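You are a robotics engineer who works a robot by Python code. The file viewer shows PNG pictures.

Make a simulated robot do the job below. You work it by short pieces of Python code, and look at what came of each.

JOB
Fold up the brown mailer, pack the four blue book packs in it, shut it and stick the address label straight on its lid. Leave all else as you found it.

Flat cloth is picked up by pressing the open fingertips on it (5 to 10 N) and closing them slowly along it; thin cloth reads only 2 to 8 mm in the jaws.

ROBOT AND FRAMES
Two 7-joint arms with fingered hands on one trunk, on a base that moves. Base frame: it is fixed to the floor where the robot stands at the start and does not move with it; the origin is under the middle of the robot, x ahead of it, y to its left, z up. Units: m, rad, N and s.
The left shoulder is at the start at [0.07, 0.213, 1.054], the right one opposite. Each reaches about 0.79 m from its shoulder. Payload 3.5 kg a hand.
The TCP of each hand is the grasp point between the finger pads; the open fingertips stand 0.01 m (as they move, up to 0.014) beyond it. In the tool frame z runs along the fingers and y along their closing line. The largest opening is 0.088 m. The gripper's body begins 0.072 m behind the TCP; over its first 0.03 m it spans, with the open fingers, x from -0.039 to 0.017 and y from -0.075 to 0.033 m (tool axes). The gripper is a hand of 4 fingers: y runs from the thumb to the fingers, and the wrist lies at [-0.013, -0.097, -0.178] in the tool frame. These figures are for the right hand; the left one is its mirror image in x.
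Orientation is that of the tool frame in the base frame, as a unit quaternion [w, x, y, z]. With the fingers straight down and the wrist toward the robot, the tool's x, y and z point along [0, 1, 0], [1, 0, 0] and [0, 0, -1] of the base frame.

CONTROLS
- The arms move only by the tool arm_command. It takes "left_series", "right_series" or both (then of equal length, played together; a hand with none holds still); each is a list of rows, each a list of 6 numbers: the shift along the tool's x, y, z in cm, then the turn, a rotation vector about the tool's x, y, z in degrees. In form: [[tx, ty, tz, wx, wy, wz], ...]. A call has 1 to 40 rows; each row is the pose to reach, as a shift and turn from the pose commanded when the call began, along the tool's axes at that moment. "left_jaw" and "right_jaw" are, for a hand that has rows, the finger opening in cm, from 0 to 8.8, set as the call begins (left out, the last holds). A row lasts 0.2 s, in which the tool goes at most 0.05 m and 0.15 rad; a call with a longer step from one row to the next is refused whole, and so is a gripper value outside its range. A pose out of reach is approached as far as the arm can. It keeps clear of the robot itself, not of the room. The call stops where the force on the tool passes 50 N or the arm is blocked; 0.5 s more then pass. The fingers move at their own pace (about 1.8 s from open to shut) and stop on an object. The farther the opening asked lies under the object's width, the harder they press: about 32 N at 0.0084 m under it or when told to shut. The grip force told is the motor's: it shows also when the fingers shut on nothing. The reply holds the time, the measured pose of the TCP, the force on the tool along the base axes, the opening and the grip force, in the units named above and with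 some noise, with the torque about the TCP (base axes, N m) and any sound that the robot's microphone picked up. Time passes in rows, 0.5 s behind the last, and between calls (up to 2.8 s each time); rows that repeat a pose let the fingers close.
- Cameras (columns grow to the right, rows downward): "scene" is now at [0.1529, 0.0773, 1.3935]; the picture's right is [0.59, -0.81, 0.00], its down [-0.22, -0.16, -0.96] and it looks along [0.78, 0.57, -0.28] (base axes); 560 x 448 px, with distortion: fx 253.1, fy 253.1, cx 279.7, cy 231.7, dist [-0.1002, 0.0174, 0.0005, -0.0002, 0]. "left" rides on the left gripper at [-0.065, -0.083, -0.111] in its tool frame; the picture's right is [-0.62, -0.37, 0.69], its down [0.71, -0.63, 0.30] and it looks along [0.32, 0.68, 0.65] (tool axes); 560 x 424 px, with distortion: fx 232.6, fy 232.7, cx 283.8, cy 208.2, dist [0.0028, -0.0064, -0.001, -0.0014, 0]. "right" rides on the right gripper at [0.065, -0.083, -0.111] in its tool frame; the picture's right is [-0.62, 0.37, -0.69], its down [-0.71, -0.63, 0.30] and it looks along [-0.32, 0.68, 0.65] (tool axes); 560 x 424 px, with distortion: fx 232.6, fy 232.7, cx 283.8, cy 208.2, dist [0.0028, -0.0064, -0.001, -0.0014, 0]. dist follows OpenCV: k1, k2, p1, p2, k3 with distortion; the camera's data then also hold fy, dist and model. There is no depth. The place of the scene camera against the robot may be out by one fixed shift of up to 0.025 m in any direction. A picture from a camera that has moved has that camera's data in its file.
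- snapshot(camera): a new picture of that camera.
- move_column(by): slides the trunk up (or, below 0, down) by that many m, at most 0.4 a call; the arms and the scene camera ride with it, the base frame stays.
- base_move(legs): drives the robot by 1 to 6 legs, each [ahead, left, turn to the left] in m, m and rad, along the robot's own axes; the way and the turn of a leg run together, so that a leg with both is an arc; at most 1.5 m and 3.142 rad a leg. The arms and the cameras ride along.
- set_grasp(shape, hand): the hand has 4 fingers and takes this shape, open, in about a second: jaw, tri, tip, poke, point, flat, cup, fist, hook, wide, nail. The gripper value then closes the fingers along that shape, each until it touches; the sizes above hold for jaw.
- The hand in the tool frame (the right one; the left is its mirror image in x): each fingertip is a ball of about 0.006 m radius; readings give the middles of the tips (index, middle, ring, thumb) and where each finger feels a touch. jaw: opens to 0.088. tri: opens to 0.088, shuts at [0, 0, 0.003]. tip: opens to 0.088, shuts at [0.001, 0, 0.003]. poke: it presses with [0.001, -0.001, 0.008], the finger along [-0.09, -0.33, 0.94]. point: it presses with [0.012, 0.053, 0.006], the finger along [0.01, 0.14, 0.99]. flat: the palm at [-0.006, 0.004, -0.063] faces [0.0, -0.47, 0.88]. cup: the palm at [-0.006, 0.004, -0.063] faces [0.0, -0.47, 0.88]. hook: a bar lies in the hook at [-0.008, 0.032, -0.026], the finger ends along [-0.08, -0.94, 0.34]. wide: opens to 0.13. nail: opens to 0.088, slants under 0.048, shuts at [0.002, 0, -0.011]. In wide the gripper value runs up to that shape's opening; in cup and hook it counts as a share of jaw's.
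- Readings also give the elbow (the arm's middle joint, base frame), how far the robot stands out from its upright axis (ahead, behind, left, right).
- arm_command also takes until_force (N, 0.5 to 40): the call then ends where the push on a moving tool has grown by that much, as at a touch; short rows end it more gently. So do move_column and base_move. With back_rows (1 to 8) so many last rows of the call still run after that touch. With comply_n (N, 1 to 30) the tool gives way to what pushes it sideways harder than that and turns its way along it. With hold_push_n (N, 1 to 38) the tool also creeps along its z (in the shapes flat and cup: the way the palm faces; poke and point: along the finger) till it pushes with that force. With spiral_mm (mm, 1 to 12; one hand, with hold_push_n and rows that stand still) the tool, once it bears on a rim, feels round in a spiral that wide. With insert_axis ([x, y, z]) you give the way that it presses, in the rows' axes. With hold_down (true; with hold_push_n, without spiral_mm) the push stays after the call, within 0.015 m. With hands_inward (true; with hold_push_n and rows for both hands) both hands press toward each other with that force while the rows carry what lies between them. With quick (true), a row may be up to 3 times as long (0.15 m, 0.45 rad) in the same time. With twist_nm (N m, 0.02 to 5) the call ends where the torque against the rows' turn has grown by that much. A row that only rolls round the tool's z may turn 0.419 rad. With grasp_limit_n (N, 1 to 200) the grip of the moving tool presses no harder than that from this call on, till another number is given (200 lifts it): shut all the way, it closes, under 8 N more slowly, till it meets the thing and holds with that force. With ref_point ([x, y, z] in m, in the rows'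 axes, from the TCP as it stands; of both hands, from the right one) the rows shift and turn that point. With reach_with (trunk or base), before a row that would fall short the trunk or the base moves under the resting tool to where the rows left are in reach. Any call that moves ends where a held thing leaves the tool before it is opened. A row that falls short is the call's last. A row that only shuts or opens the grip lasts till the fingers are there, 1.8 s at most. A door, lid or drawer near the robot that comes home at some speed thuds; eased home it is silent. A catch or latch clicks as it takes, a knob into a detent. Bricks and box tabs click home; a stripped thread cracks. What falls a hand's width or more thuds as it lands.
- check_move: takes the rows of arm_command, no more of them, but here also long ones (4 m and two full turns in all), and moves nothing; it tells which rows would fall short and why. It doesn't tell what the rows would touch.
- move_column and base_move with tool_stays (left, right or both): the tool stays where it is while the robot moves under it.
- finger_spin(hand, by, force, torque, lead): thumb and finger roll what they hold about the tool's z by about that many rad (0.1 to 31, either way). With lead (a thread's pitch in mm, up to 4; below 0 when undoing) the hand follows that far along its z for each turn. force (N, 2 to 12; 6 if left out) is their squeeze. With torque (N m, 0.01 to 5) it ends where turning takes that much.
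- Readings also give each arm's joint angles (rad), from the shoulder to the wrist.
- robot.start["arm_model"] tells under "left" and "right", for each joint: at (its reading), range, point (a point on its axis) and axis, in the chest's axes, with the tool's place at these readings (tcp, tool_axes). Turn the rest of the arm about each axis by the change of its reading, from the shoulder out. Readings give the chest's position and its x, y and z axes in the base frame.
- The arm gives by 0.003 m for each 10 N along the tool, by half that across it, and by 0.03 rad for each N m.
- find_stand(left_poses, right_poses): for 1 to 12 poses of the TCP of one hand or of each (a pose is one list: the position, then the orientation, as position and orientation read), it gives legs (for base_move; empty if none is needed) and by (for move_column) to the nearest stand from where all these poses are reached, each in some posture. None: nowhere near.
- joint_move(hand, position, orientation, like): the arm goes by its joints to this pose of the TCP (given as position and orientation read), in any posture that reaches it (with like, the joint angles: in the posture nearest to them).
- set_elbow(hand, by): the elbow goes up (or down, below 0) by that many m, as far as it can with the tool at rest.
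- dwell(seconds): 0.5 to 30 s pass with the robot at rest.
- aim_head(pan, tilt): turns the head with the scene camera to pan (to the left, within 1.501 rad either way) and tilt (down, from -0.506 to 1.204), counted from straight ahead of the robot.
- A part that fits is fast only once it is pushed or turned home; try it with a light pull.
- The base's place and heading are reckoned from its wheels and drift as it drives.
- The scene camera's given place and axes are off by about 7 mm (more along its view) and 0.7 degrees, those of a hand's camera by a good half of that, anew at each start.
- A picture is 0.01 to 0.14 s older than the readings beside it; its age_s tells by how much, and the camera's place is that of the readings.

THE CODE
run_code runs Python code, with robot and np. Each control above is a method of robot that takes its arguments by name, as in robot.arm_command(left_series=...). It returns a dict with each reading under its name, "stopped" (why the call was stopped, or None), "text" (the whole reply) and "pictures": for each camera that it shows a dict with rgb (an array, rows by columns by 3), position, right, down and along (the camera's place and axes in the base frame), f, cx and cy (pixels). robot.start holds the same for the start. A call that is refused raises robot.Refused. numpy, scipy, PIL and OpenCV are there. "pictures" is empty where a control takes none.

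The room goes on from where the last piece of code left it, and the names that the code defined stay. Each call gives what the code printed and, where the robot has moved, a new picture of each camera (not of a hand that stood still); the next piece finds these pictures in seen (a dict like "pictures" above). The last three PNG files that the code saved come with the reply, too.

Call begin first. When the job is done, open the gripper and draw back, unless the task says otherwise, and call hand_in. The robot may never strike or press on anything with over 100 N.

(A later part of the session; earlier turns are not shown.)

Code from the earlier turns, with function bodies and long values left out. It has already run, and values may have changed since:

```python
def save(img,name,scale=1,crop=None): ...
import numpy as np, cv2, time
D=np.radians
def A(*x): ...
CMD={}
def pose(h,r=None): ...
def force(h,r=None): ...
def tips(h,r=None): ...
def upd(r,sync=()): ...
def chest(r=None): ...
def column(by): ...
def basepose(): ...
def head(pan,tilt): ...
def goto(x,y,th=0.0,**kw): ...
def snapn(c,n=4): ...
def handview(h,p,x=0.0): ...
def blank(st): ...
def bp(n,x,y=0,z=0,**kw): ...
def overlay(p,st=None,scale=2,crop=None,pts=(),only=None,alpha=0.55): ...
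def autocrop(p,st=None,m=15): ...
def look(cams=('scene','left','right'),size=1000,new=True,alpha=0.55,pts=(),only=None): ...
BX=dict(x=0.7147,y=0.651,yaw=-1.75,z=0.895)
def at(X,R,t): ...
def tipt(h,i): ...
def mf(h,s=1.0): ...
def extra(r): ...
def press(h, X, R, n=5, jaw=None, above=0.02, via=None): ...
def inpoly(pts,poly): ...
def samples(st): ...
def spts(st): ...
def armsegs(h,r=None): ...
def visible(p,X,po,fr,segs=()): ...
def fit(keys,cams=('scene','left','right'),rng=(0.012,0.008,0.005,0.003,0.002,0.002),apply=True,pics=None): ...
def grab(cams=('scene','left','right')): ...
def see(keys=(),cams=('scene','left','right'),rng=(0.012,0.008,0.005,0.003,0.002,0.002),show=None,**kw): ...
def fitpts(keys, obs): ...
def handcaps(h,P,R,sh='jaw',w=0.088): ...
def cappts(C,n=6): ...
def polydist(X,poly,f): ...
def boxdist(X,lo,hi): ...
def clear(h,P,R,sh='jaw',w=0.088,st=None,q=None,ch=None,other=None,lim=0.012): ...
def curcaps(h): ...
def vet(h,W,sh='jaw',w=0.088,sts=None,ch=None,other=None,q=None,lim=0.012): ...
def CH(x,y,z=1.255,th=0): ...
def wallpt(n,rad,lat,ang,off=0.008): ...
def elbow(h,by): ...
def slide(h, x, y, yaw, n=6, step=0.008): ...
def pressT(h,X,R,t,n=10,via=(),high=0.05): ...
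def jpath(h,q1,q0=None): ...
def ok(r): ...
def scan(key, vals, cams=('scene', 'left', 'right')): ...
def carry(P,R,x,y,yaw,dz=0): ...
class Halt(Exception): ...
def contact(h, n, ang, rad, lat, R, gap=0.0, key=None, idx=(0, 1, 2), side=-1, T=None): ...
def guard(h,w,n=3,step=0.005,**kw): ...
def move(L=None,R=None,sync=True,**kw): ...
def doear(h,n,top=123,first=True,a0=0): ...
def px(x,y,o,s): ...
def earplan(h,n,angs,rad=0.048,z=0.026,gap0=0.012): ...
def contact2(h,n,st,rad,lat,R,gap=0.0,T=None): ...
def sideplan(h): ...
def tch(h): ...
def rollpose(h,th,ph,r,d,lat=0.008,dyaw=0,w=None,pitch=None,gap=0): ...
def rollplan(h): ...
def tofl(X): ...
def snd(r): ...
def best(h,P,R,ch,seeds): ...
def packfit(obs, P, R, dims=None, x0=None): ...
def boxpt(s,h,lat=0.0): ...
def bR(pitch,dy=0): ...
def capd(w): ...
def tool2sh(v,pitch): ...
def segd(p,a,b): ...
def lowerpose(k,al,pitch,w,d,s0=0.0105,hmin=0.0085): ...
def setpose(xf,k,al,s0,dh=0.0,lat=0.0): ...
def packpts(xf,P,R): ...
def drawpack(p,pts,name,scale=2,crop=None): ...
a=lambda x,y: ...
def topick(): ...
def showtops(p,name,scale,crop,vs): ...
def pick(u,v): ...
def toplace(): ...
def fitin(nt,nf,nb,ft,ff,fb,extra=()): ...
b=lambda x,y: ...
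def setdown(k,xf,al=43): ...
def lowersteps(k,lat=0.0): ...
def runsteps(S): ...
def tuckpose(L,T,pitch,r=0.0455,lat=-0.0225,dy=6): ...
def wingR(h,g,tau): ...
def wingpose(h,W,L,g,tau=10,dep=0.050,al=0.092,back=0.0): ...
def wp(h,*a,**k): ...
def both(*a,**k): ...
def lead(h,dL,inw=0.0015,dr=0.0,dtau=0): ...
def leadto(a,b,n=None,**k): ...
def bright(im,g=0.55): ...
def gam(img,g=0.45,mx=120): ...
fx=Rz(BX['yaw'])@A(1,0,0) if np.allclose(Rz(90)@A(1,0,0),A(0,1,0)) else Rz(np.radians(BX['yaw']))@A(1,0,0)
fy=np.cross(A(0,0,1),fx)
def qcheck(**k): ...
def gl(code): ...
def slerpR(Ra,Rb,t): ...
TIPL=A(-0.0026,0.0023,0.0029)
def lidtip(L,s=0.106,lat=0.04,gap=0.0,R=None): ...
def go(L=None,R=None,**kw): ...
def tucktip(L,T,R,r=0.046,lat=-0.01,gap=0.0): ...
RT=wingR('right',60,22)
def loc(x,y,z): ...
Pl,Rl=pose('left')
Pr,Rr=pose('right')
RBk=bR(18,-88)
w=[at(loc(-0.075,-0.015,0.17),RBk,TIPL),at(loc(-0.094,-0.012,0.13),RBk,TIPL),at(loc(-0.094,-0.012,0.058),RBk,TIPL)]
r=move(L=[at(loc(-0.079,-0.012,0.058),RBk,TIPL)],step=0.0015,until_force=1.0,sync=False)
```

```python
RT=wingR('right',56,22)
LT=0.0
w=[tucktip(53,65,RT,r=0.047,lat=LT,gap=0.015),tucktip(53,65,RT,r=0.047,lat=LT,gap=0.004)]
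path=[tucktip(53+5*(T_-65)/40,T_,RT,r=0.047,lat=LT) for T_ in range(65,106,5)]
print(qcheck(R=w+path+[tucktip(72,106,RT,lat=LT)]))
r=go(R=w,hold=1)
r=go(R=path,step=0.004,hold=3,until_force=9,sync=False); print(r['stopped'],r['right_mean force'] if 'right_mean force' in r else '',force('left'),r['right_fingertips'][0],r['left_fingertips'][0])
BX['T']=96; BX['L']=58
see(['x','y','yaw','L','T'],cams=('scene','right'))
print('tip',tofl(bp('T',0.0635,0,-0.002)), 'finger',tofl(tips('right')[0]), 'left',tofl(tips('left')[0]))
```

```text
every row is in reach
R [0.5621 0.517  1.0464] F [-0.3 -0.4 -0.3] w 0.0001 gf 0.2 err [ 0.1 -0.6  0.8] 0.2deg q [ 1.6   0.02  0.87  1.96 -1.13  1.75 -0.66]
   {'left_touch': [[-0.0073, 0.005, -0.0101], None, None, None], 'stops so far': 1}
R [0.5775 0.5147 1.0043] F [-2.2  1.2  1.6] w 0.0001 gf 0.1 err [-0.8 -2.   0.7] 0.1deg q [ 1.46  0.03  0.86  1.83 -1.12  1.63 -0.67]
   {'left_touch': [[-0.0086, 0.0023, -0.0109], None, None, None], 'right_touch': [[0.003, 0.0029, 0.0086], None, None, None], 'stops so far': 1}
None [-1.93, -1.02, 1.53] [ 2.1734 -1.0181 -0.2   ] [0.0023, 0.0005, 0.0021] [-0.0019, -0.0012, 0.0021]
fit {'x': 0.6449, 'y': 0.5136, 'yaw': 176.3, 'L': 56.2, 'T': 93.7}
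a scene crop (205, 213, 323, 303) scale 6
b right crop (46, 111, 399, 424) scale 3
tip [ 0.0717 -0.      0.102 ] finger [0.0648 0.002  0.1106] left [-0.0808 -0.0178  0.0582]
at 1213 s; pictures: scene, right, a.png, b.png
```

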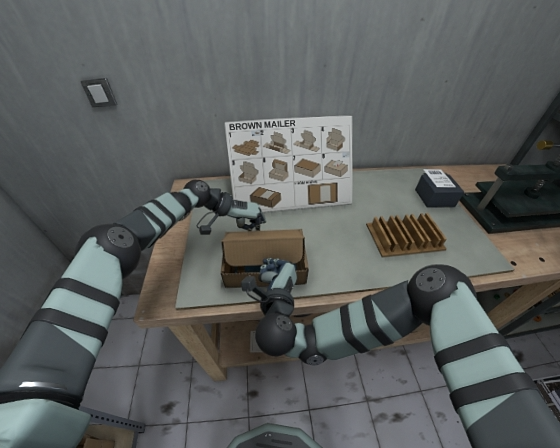

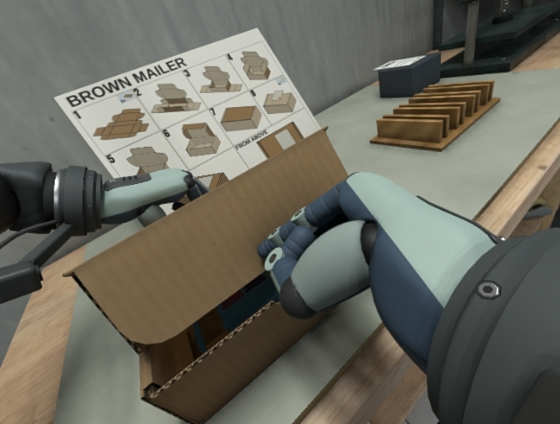

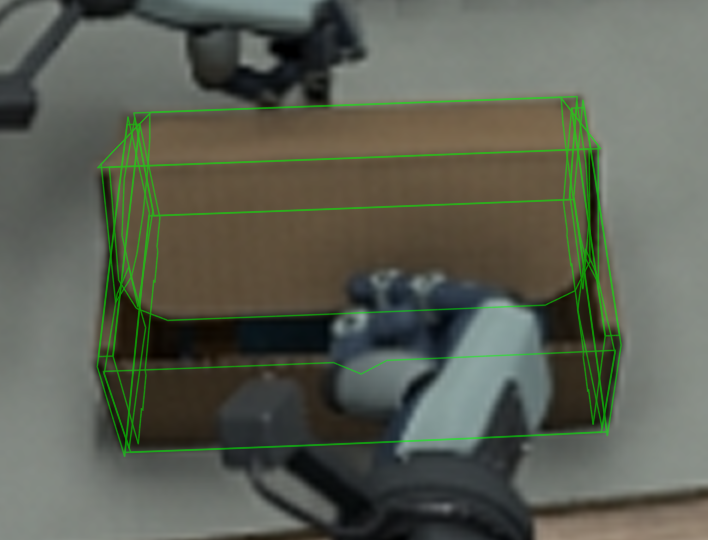

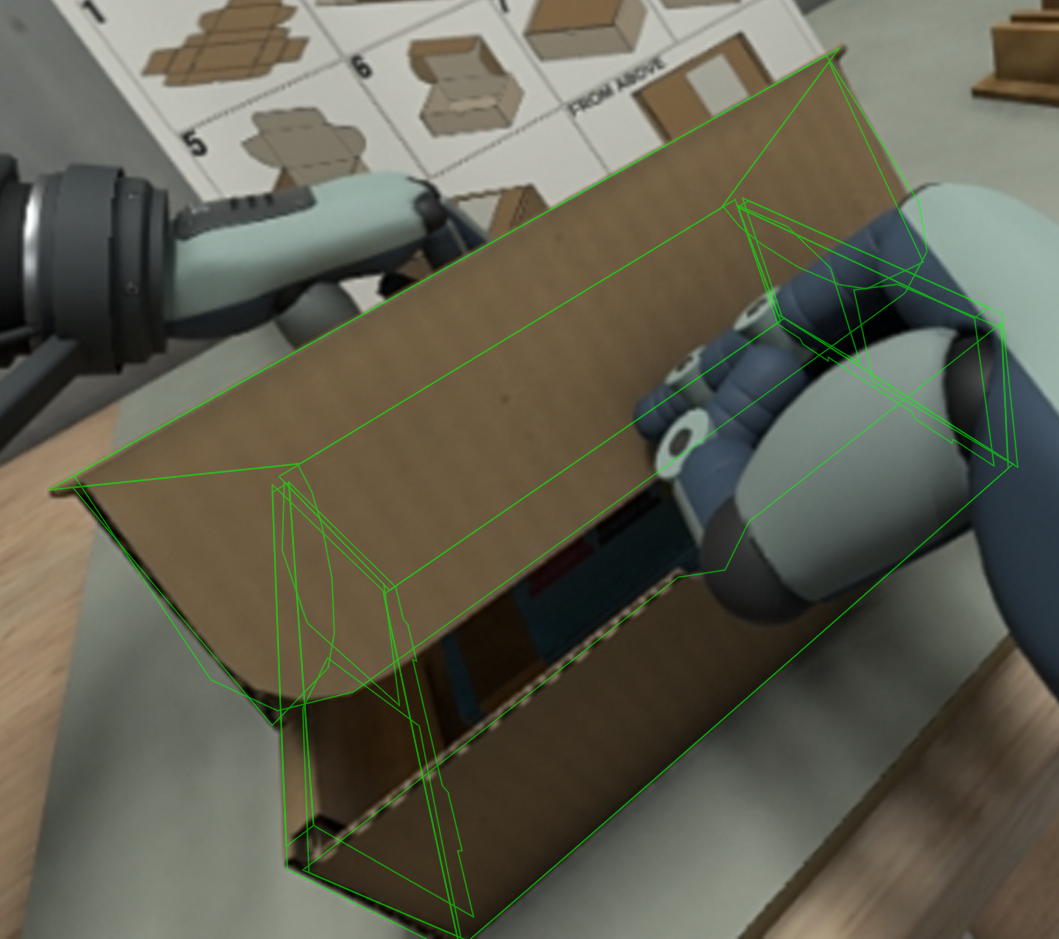

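```python
path=[tucktip(L_,T_,RT,r=0.047,lat=LT) for L_,T_ in ((59,108),(61,110),(63,111),(65,111))]
r=go(R=path,step=0.004,hold=3,until_force=7,sync=False); print(r['stopped'],r['right_mean force'] if 'right_mean force' in r else '',force('left'))
BX['T']=101; BX['L']=63
see(['x','y','yaw','L','T'],cams=('scene','right'))
print('tip',tofl(bp('T',0.0635,0,-0.002)), 'finger',tofl(tips('right')[0]), 'left',tofl(tips('left')[0]))
pr2=snapn('right'); save(gam(pr2['rgb'],0.6,160),'r.png',4,(60,220,320,424))
```

```text
R [0.5791 0.5147 0.9868] F [-1.9  0.8  2.2] w 0.0001 gf 0.0 err [-1.4 -1.9  1.6] 0.2deg q [ 1.42  0.02  0.84  1.78 -1.12  1.6  -0.66]
   {'left_touch': [[-0.0085, 0.0053, -0.0097], None, None, None], 'right_touch': [[0.0037, 0.0029, 0.0088], None, None, None], 'stops so far': 1}
None [-2.05, -0.25, 1.0] [0.6959 0.7783 0.    ]
fit {'x': 0.6455, 'y': 0.5137, 'yaw': 176.0, 'L': 59.8, 'T': 99.5}
a scene crop (205, 213, 323, 303) scale 6
b right crop (25, 97, 401, 424) scale 2
tip [0.0678 0.     0.0898] finger [0.0631 0.0022 0.0929] left [-0.0801 -0.0135  0.0579]
at 1216 s; pictures: scene, right, a.png, b.png, r.png
```

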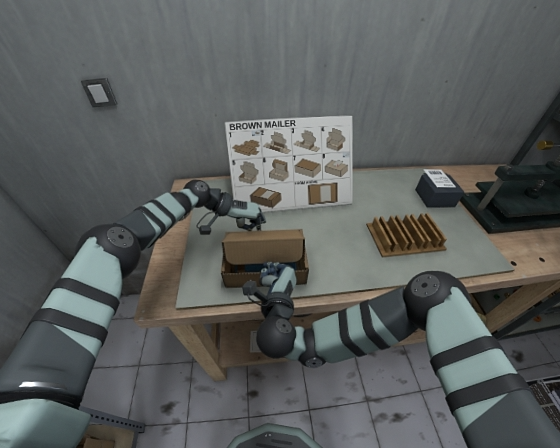

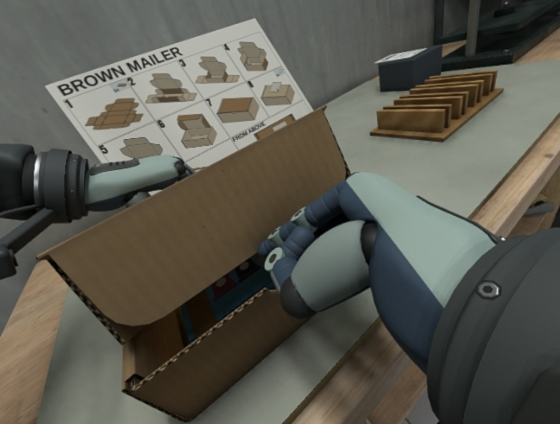

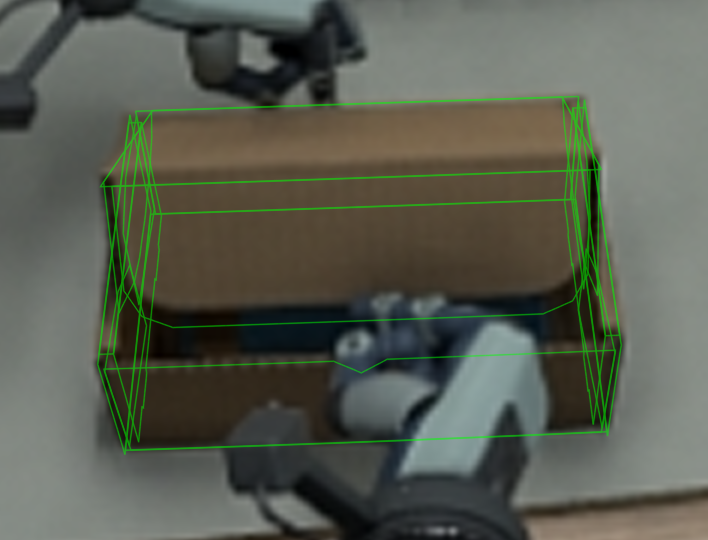

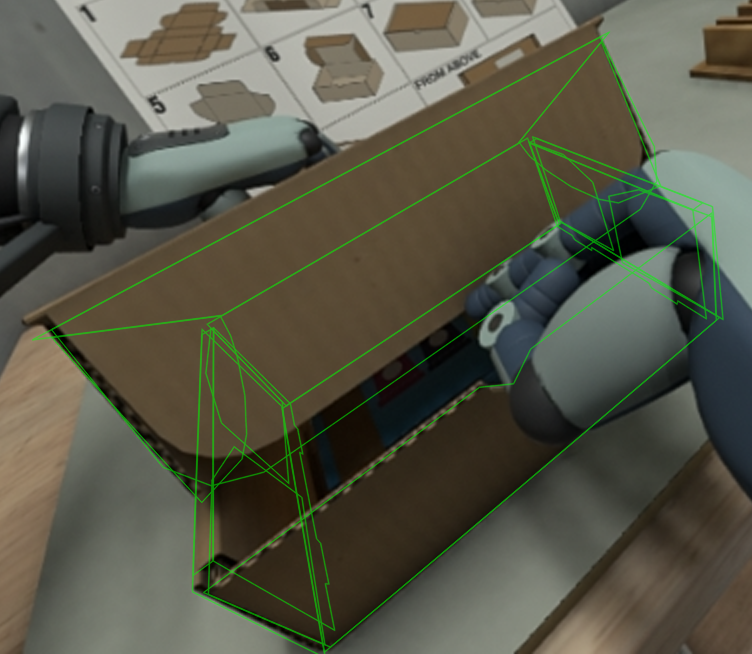

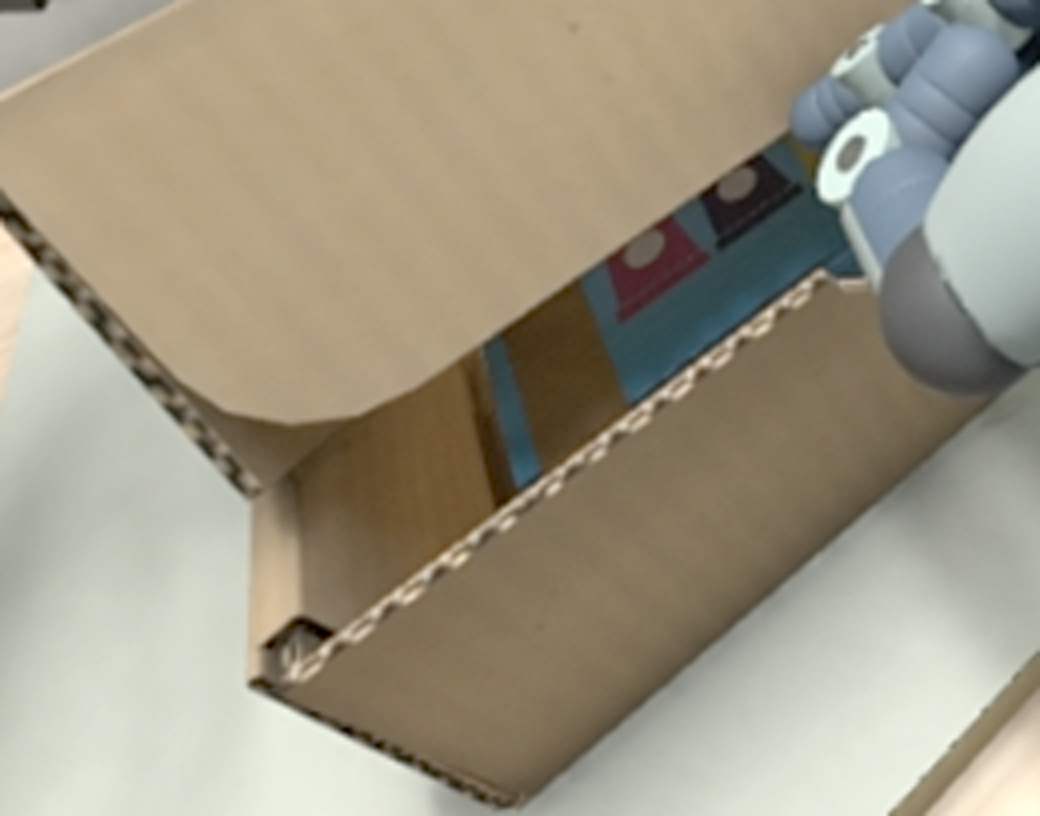

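```python
BX['T']=106; BX['L']=57
see(['x','y','yaw','L','T'],cams=('scene','right'))
print('tip',tofl(bp('T',0.0635,0,-0.002)), 'finger',tofl(tips('right')[0]))
def ontuck(X):
    O_=bp('T',0,0,0); return np.round([(X-O_)@(bp('T',1,0,0)-O_),(X-O_)@(bp('T',0,1,0)-O_),(X-O_)@(bp('T',0,0,1)-O_)],4)
print('finger on tuck',ontuck(tips('right')[0]))
r=move(R=[tucktip(57,T_,RT,r=rr,lat=LT) for T_,rr in ((105,0.06),(95,0.056),(85,0.052))],step=0.004,hold=2,sync=False)
RL=bR(20,-88)
w=[at(loc(-0.092,-0.015,0.06),RBk,TIPL),at(loc(-0.085,-0.02,0.115),RBk,TIPL),lidtip(56,s=0.06,lat=0.03,gap=0.018),lidtip(56,s=0.06,lat=0.03,gap=0.006)]
vet('left',w[2:],'poke',w=0.0,lim=0.008)
r=go(L=w,hold=2)
```

```text
fit {'x': 0.6454, 'y': 0.5137, 'yaw': 176.2, 'L': 57.1, 'T': 101.9}
a scene crop (205, 213, 323, 303) scale 6
b right crop (18, 90, 401, 424) scale 2
tip [ 0.0644 -0.      0.0952] finger [0.063  0.002  0.0929]
finger on tuck [ 0.065  -0.002   0.0002]
R [0.5644 0.5157 1.0134] F [-0.3 -0.6  0.1] w 0.0001 gf 0.0 err [-0.5 -2.3  0.3] 0.1deg q [ 1.54 -0.    0.8   1.9  -1.13  1.7  -0.59]
   {'left_touch': [[-0.0086, 0.0063, -0.0108], None, None, None], 'right_touch': [[0.0007, -0.0045, 0.0065], None, None, None], 'stops so far': 1}
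0 [0.692 0.544 1.025] ok [ 1.9  0.6  0.6  1.1 -0.4 -0.9 -1.4] m0.96 {}
1 [0.684 0.544 1.016] ok [ 1.9  0.6  0.6  1.2 -0.4 -0.8 -1.4] m0.97 {}
L [0.6833 0.5428 1.017 ] F [ 0.2 -0.9 -0.3] w 0.0002 gf 0.1 err [-0.9 -1.7  1.4] 0.1deg q [ 1.87  0.57  0.61  1.17 -0.36 -0.82 -1.4 ]
   {'right_touch': [[-0.0028, 0.0025, 0.0086], None, None, None], 'stops so far': 1}
at 1221 s; pictures: scene, right, left, a.png, b.png
```

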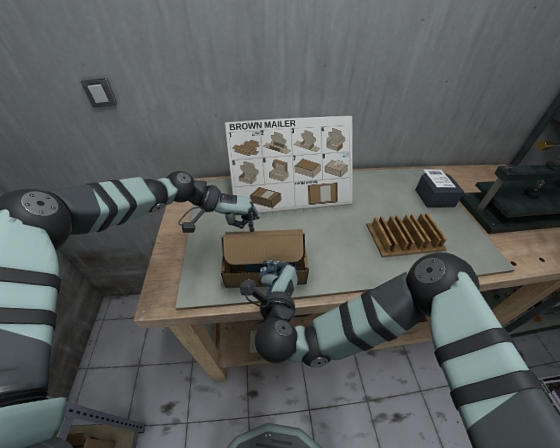

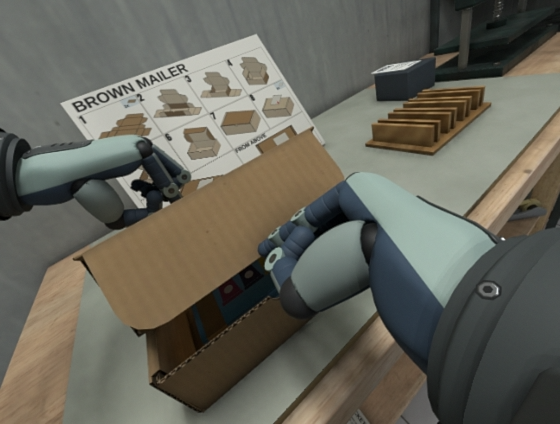

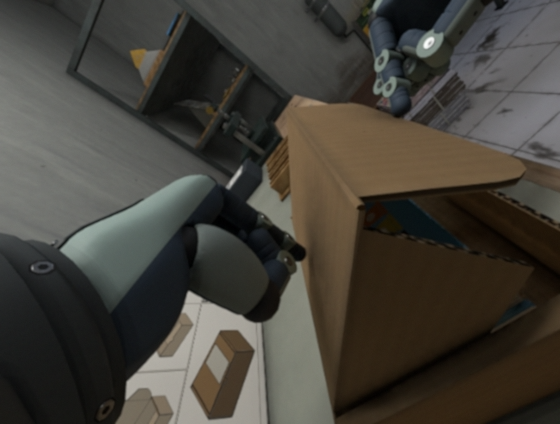

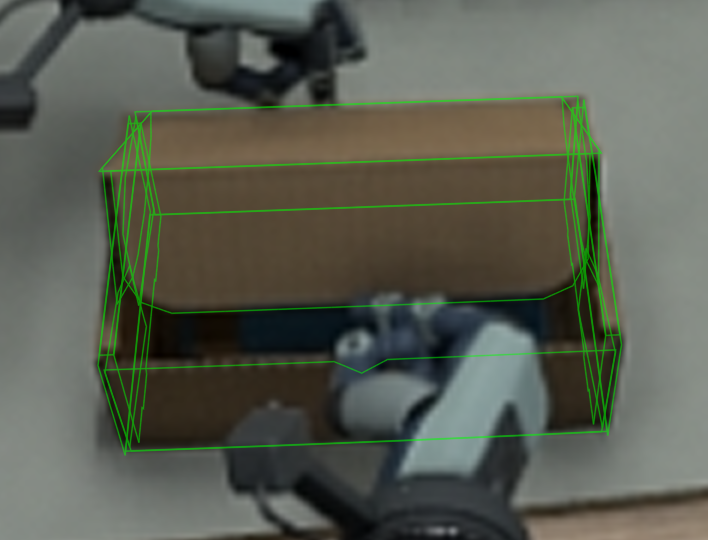

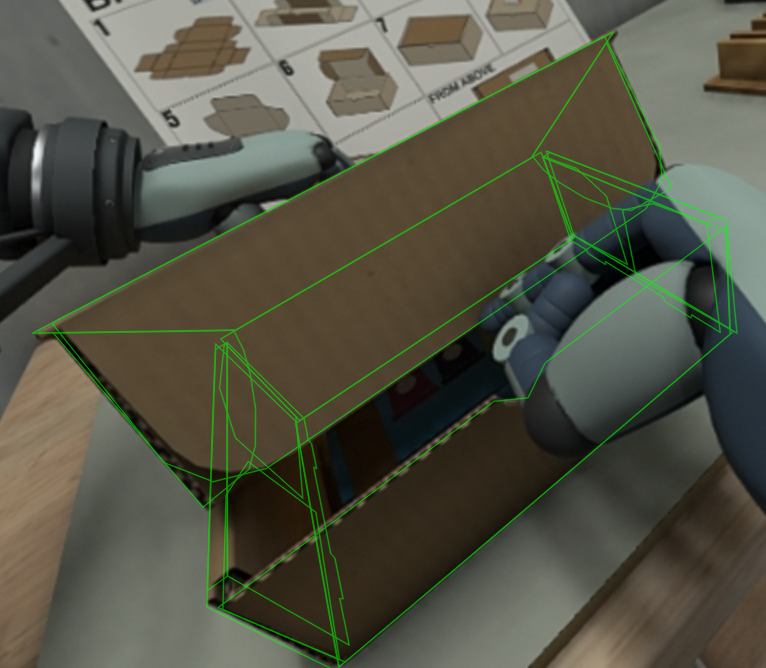

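```python
BX['T']=82; BX['L']=55
see(['x','y','yaw','L','T'],show=()) if False else None
r=move(L=[lidtip(57,s=0.06,lat=0.03)],step=0.002,hold=1,sync=False); print(r.get('left_touch'))
seq=[(59,88),(61,93),(62,98),(63,103),(64,106)]
r=go(L=[lidtip(L_,s=0.06,lat=0.03,gap=-0.002) for L_,T_ in seq],R=[tucktip(L_-1,T_,RT,r=0.050,lat=LT) for L_,T_ in seq],step=0.003,hold=3,until_force=9,sync=False)
print(r['stopped'],force('left'),force('right'))
BX['T']=100; BX['L']=63
see(['x','y','yaw','L','T'])
print('tip',tofl(bp('T',0.0635,0,-0.002)), 'finger',tofl(tips('right')[0]),ontuck(tips('right')[0]))
```

```text
L [0.6811 0.5457 1.0083] F [0.6 0.7 2.9] w 0.0002 gf 0.0 err [ 1.3  0.9 -1.8] 0.2deg q [ 1.86  0.58  0.61  1.17 -0.37 -0.81 -1.41]
   {'left_touch': [[-0.0041, 0.0012, 0.0086], None, None, None], 'right_touch': [[-0.0018, 0.0015, 0.0078], None, None, None], 'stops so far': 1}
[[-0.0041, 0.0012, 0.0086], None, None, None]
L [0.6742 0.5458 1.0019] F [2.1 0.5 2.9] w 0.0002 gf 0.1 err [ 0.2  0.7 -0.8] 0.2deg q [ 1.86  0.58  0.59  1.21 -0.37 -0.78 -1.43]
R [0.5758 0.5147 0.9913] F [-3.1  0.4  0.1] w 0.0001 gf 0.0 err [-1.3 -2.4  2.8] 0.3deg q [ 1.44  0.02  0.83  1.8  -1.11  1.61 -0.64]
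   {'left_touch': [[-0.0038, 0.0048, 0.0092], None, None, None], 'right_touch': [[0.0039, 0.0045, 0.0097], None, None, None], 'stops so far': 1}
None [2.1333 0.5467 2.9   ] [-3.1409  0.367   0.1   ]
fit {'x': 0.6443, 'y': 0.5137, 'yaw': 176.7, 'L': 64.2, 'T': 99.8}
a scene crop (206, 213, 323, 303) scale 6
b left crop (263, 90, 560, 424) scale 3
c right crop (45, 113, 397, 424) scale 3
tip [0.0686 0.     0.0787] finger [0.0646 0.0022 0.0969] [ 0.045  -0.0022 -0.0044]
at 1226 s; pictures: scene, right, left, a.png, b.png, c.png
```

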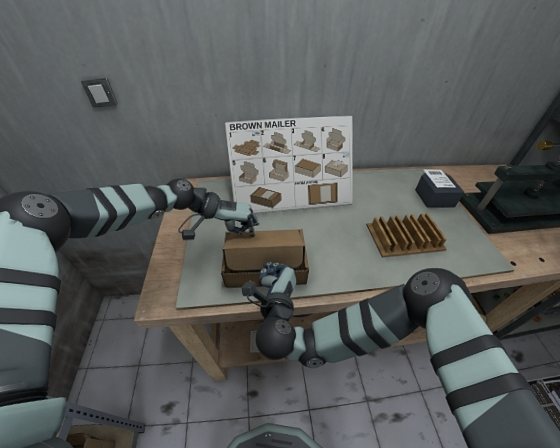

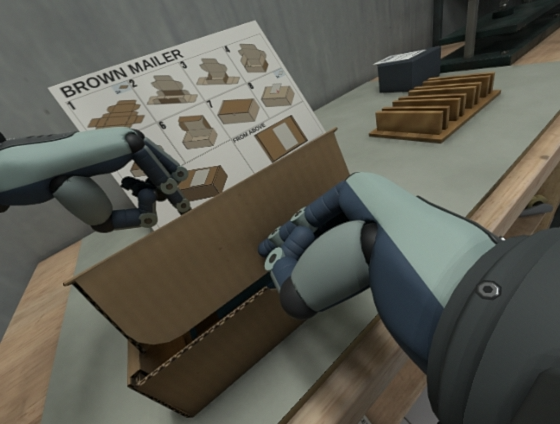

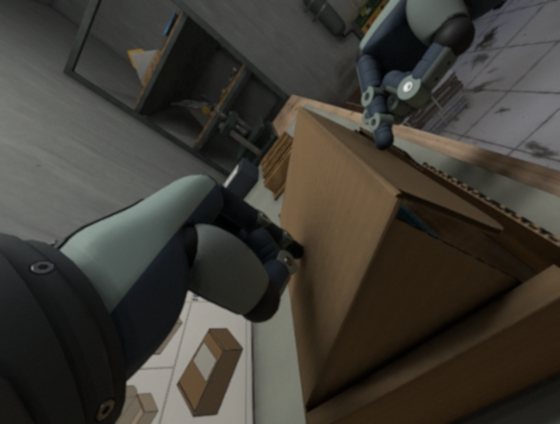

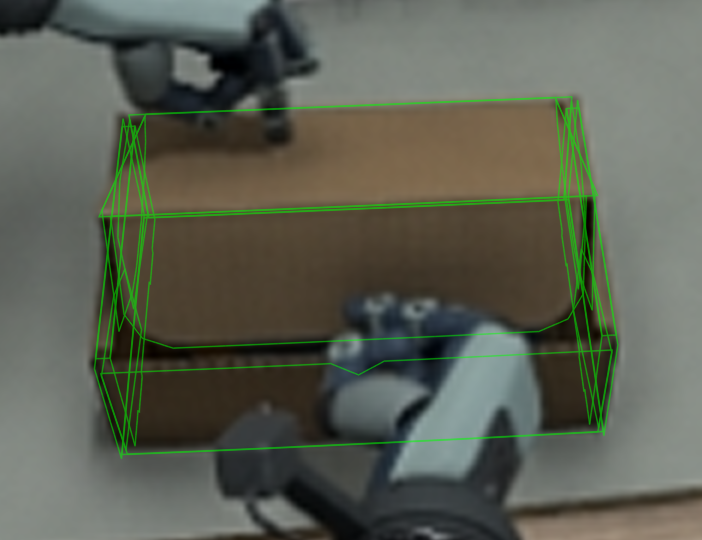

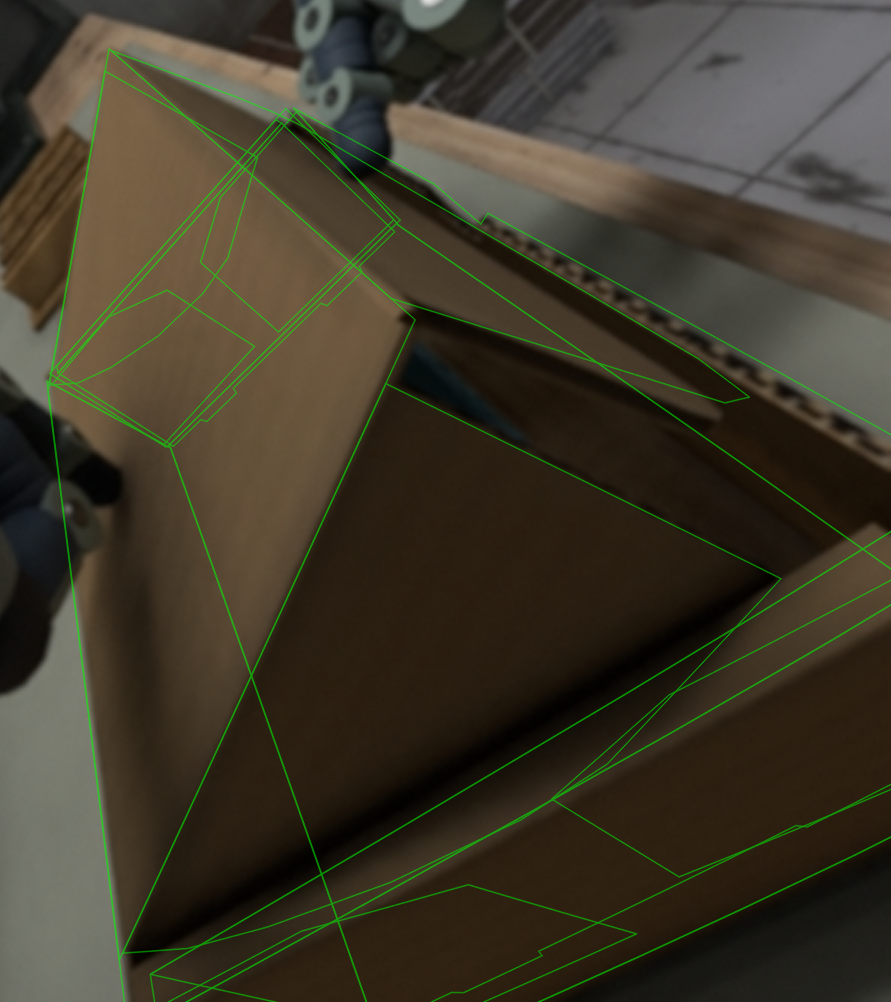

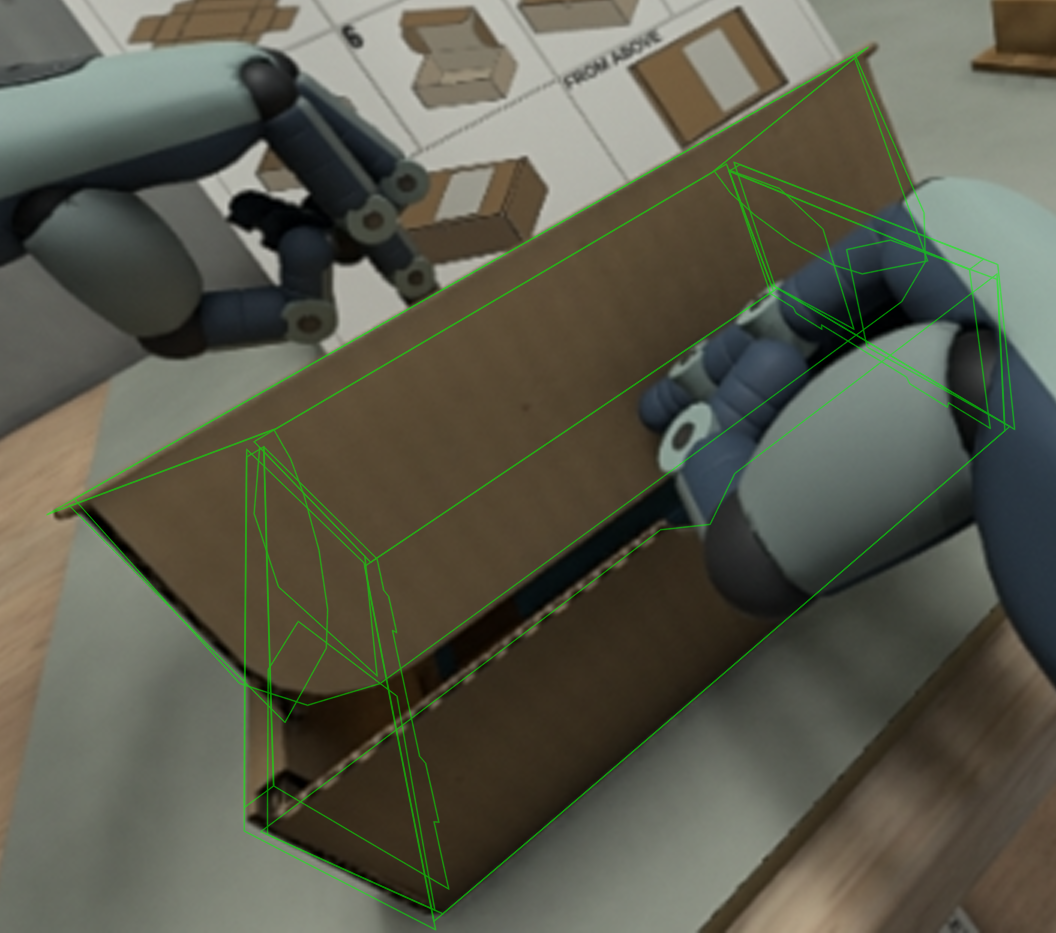

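```python
seq=[(66,65,106.5),(68,66.5,107),(70,67.5,107),(72,68,106.5),(74,68,106)]
r=go(L=[lidtip(a_,s=0.06,lat=0.03,gap=-0.002) for a_,b_,c_ in seq],R=[tucktip(b_,c_,RT,r=0.050,lat=LT) for a_,b_,c_ in seq],step=0.003,hold=3,until_force=7,sync=False)
print(r['stopped'],force('left'),force('right'),snd(r))
BX['T']=100; BX['L']=73
see(['x','y','yaw','L','T'])
print('tip',tofl(bp('T',0.0635,0,-0.002)), 'finger',tofl(tips('right')[0]),ontuck(tips('right')[0]))
```

```text
L [0.6684 0.5475 0.992 ] F [ 2.8 -1.   5.1] w 0.0002 gf 0.1 err [ 1.   1.9 -1.7] 0.2deg q [ 1.86  0.59  0.58  1.24 -0.38 -0.75 -1.44]
R [0.5736 0.5154 0.9767] F [-1.4  0.4 -1.4] w 0.0001 gf 0.1 err [-0.9 -1.3  0.3] 0.3deg q [ 1.42 -0.    0.79  1.78 -1.12  1.61 -0.6 ]
   {'left_touch': [[-0.0039, 0.004, 0.0095], None, None, None], 'right_touch': [[0.004, 0.0023, 0.009], None, None, None], 'stops so far': 1}
None [ 2.7534 -0.9585  5.1   ] [-1.3526  0.4128 -1.4   ] []
fit {'x': 0.644, 'y': 0.5149, 'yaw': 177.0, 'L': 75.1, 'T': 95.3}
a scene crop (205, 213, 323, 304) scale 6
b left crop (254, 95, 560, 424) scale 3
c right crop (57, 128, 394, 424) scale 3
tip [0.0723 0.     0.0529] finger [0.0682 0.0012 0.0829] [ 0.0334 -0.0012 -0.0049]
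at 1228 s; pictures: scene, right, left, a.png, b.png, c.png
```

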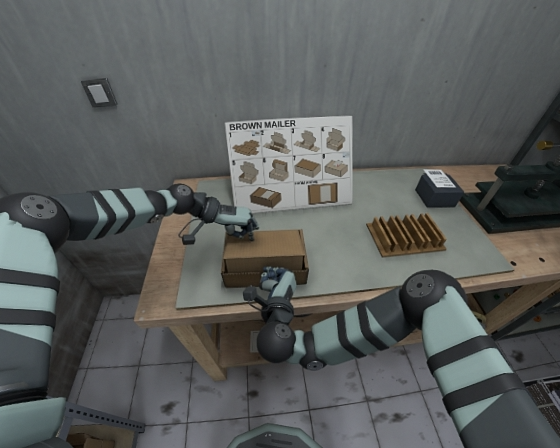

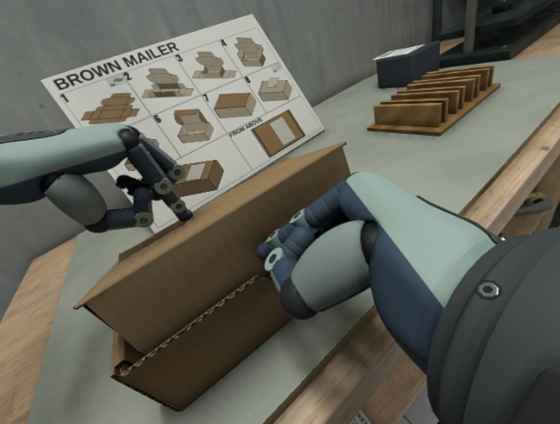

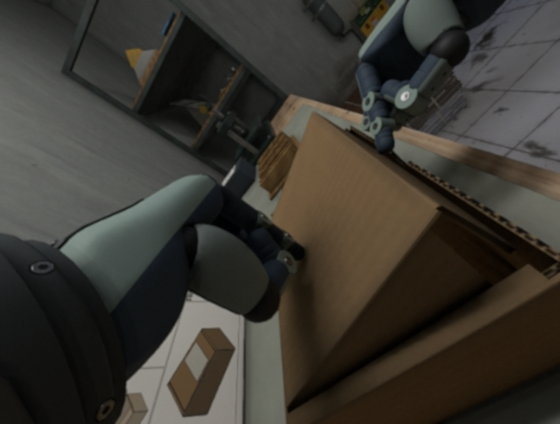

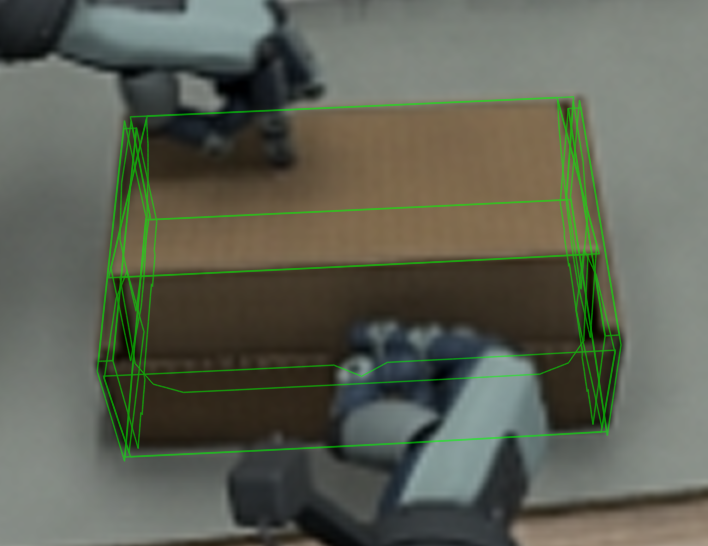

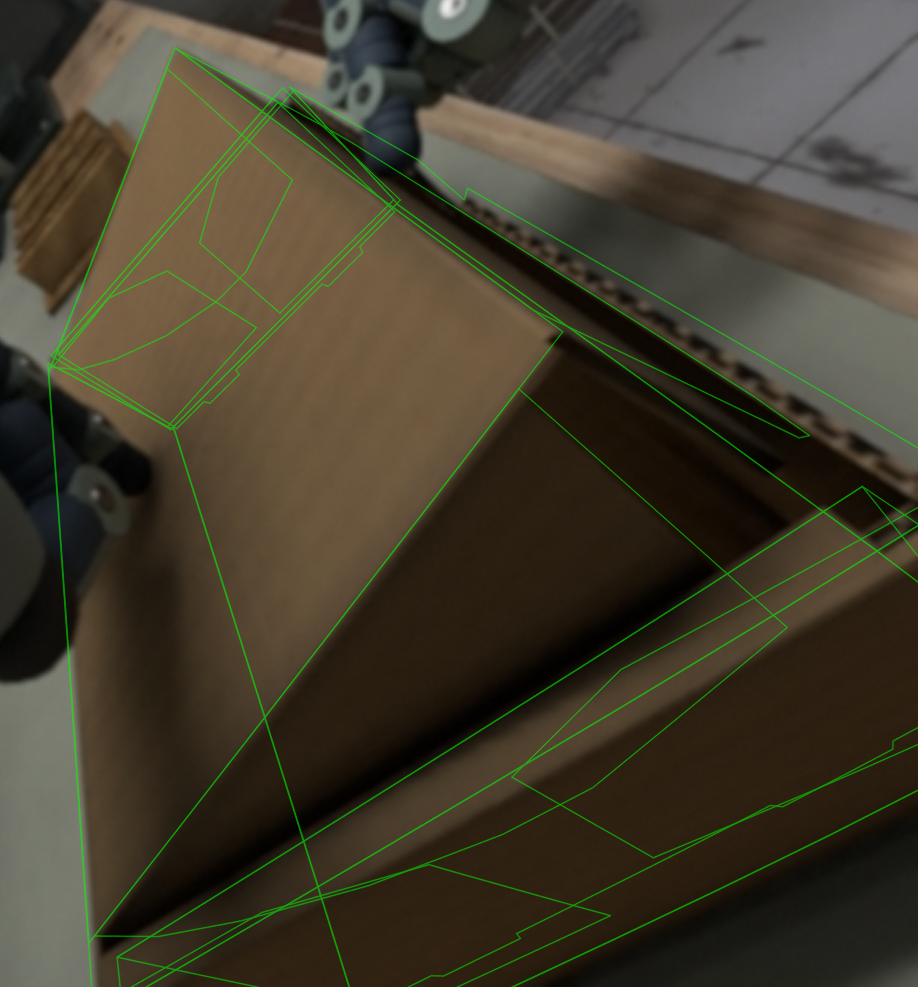

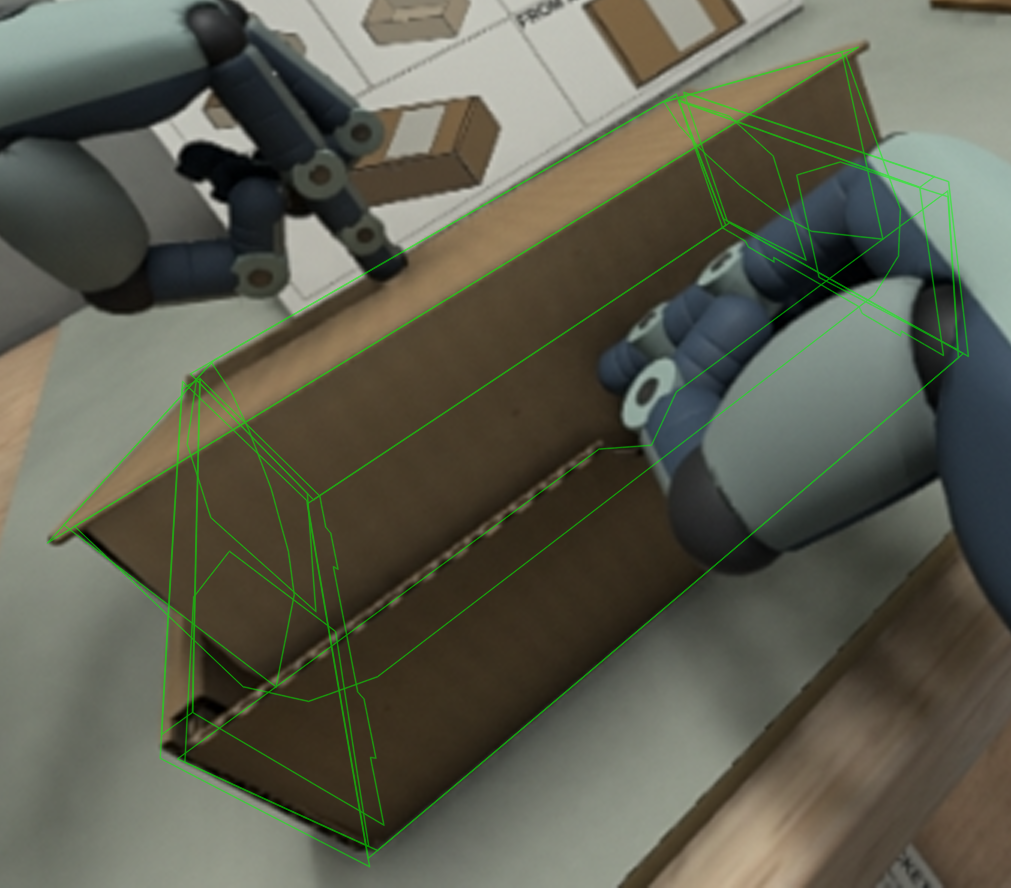

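```python
Pr,Rr=pose('right')
r=go(R=[(Pr+0.012*fx+A(0,0,0.003),Rr),(Pr+0.025*fx+A(0,0,0.012)+0.01*fy,Rr)],step=0.004,hold=1,sync=False)
print(force('left'))
r=go(L=[lidtip(a_,s=0.06,lat=0.03,gap=-0.002) for a_ in (76,78,80,82,84)],step=0.002,hold=3,until_force=9,sync=False)
print(r['stopped'],force('left'),snd(r))
BX['T']=88; BX['L']=83
see(['x','y','yaw','L'])
```

```text
R [0.5484 0.505  0.9881] F [0.  0.1 0.5] w 0.0001 gf 0.0 err [ 0.5 -2.5 -0.6] 0.2deg q [ 1.58 -0.08  0.62  1.92 -1.18  1.74 -0.45]
   {'left_touch': [[-0.0035, 0.0027, 0.0092], None, None, None], 'stops so far': 1}
[ 2.5356 -1.1878  4.8   ]
L [0.6629 0.5474 0.9824] F [ 2.  -1.4  2.9] w 0.0002 gf 0.1 err [-0.3  0.3 -1.4] 0.3deg q [ 1.84  0.59  0.57  1.25 -0.39 -0.74 -1.46]
   {'left_touch': [[-0.0031, 0.0011, 0.0079], None, None, None], 'stops so far': 1}
None [ 2.0037 -1.3803  2.9   ] []
fit {'x': 0.6444, 'y': 0.514, 'yaw': 176.3, 'L': 84.7}
a scene crop (205, 214, 322, 304) scale 6
b left crop (247, 103, 560, 424) scale 3
c right crop (86, 150, 371, 414) scale 3
at 1234 s; pictures: scene, right, left, a.png, b.png, c.png
```

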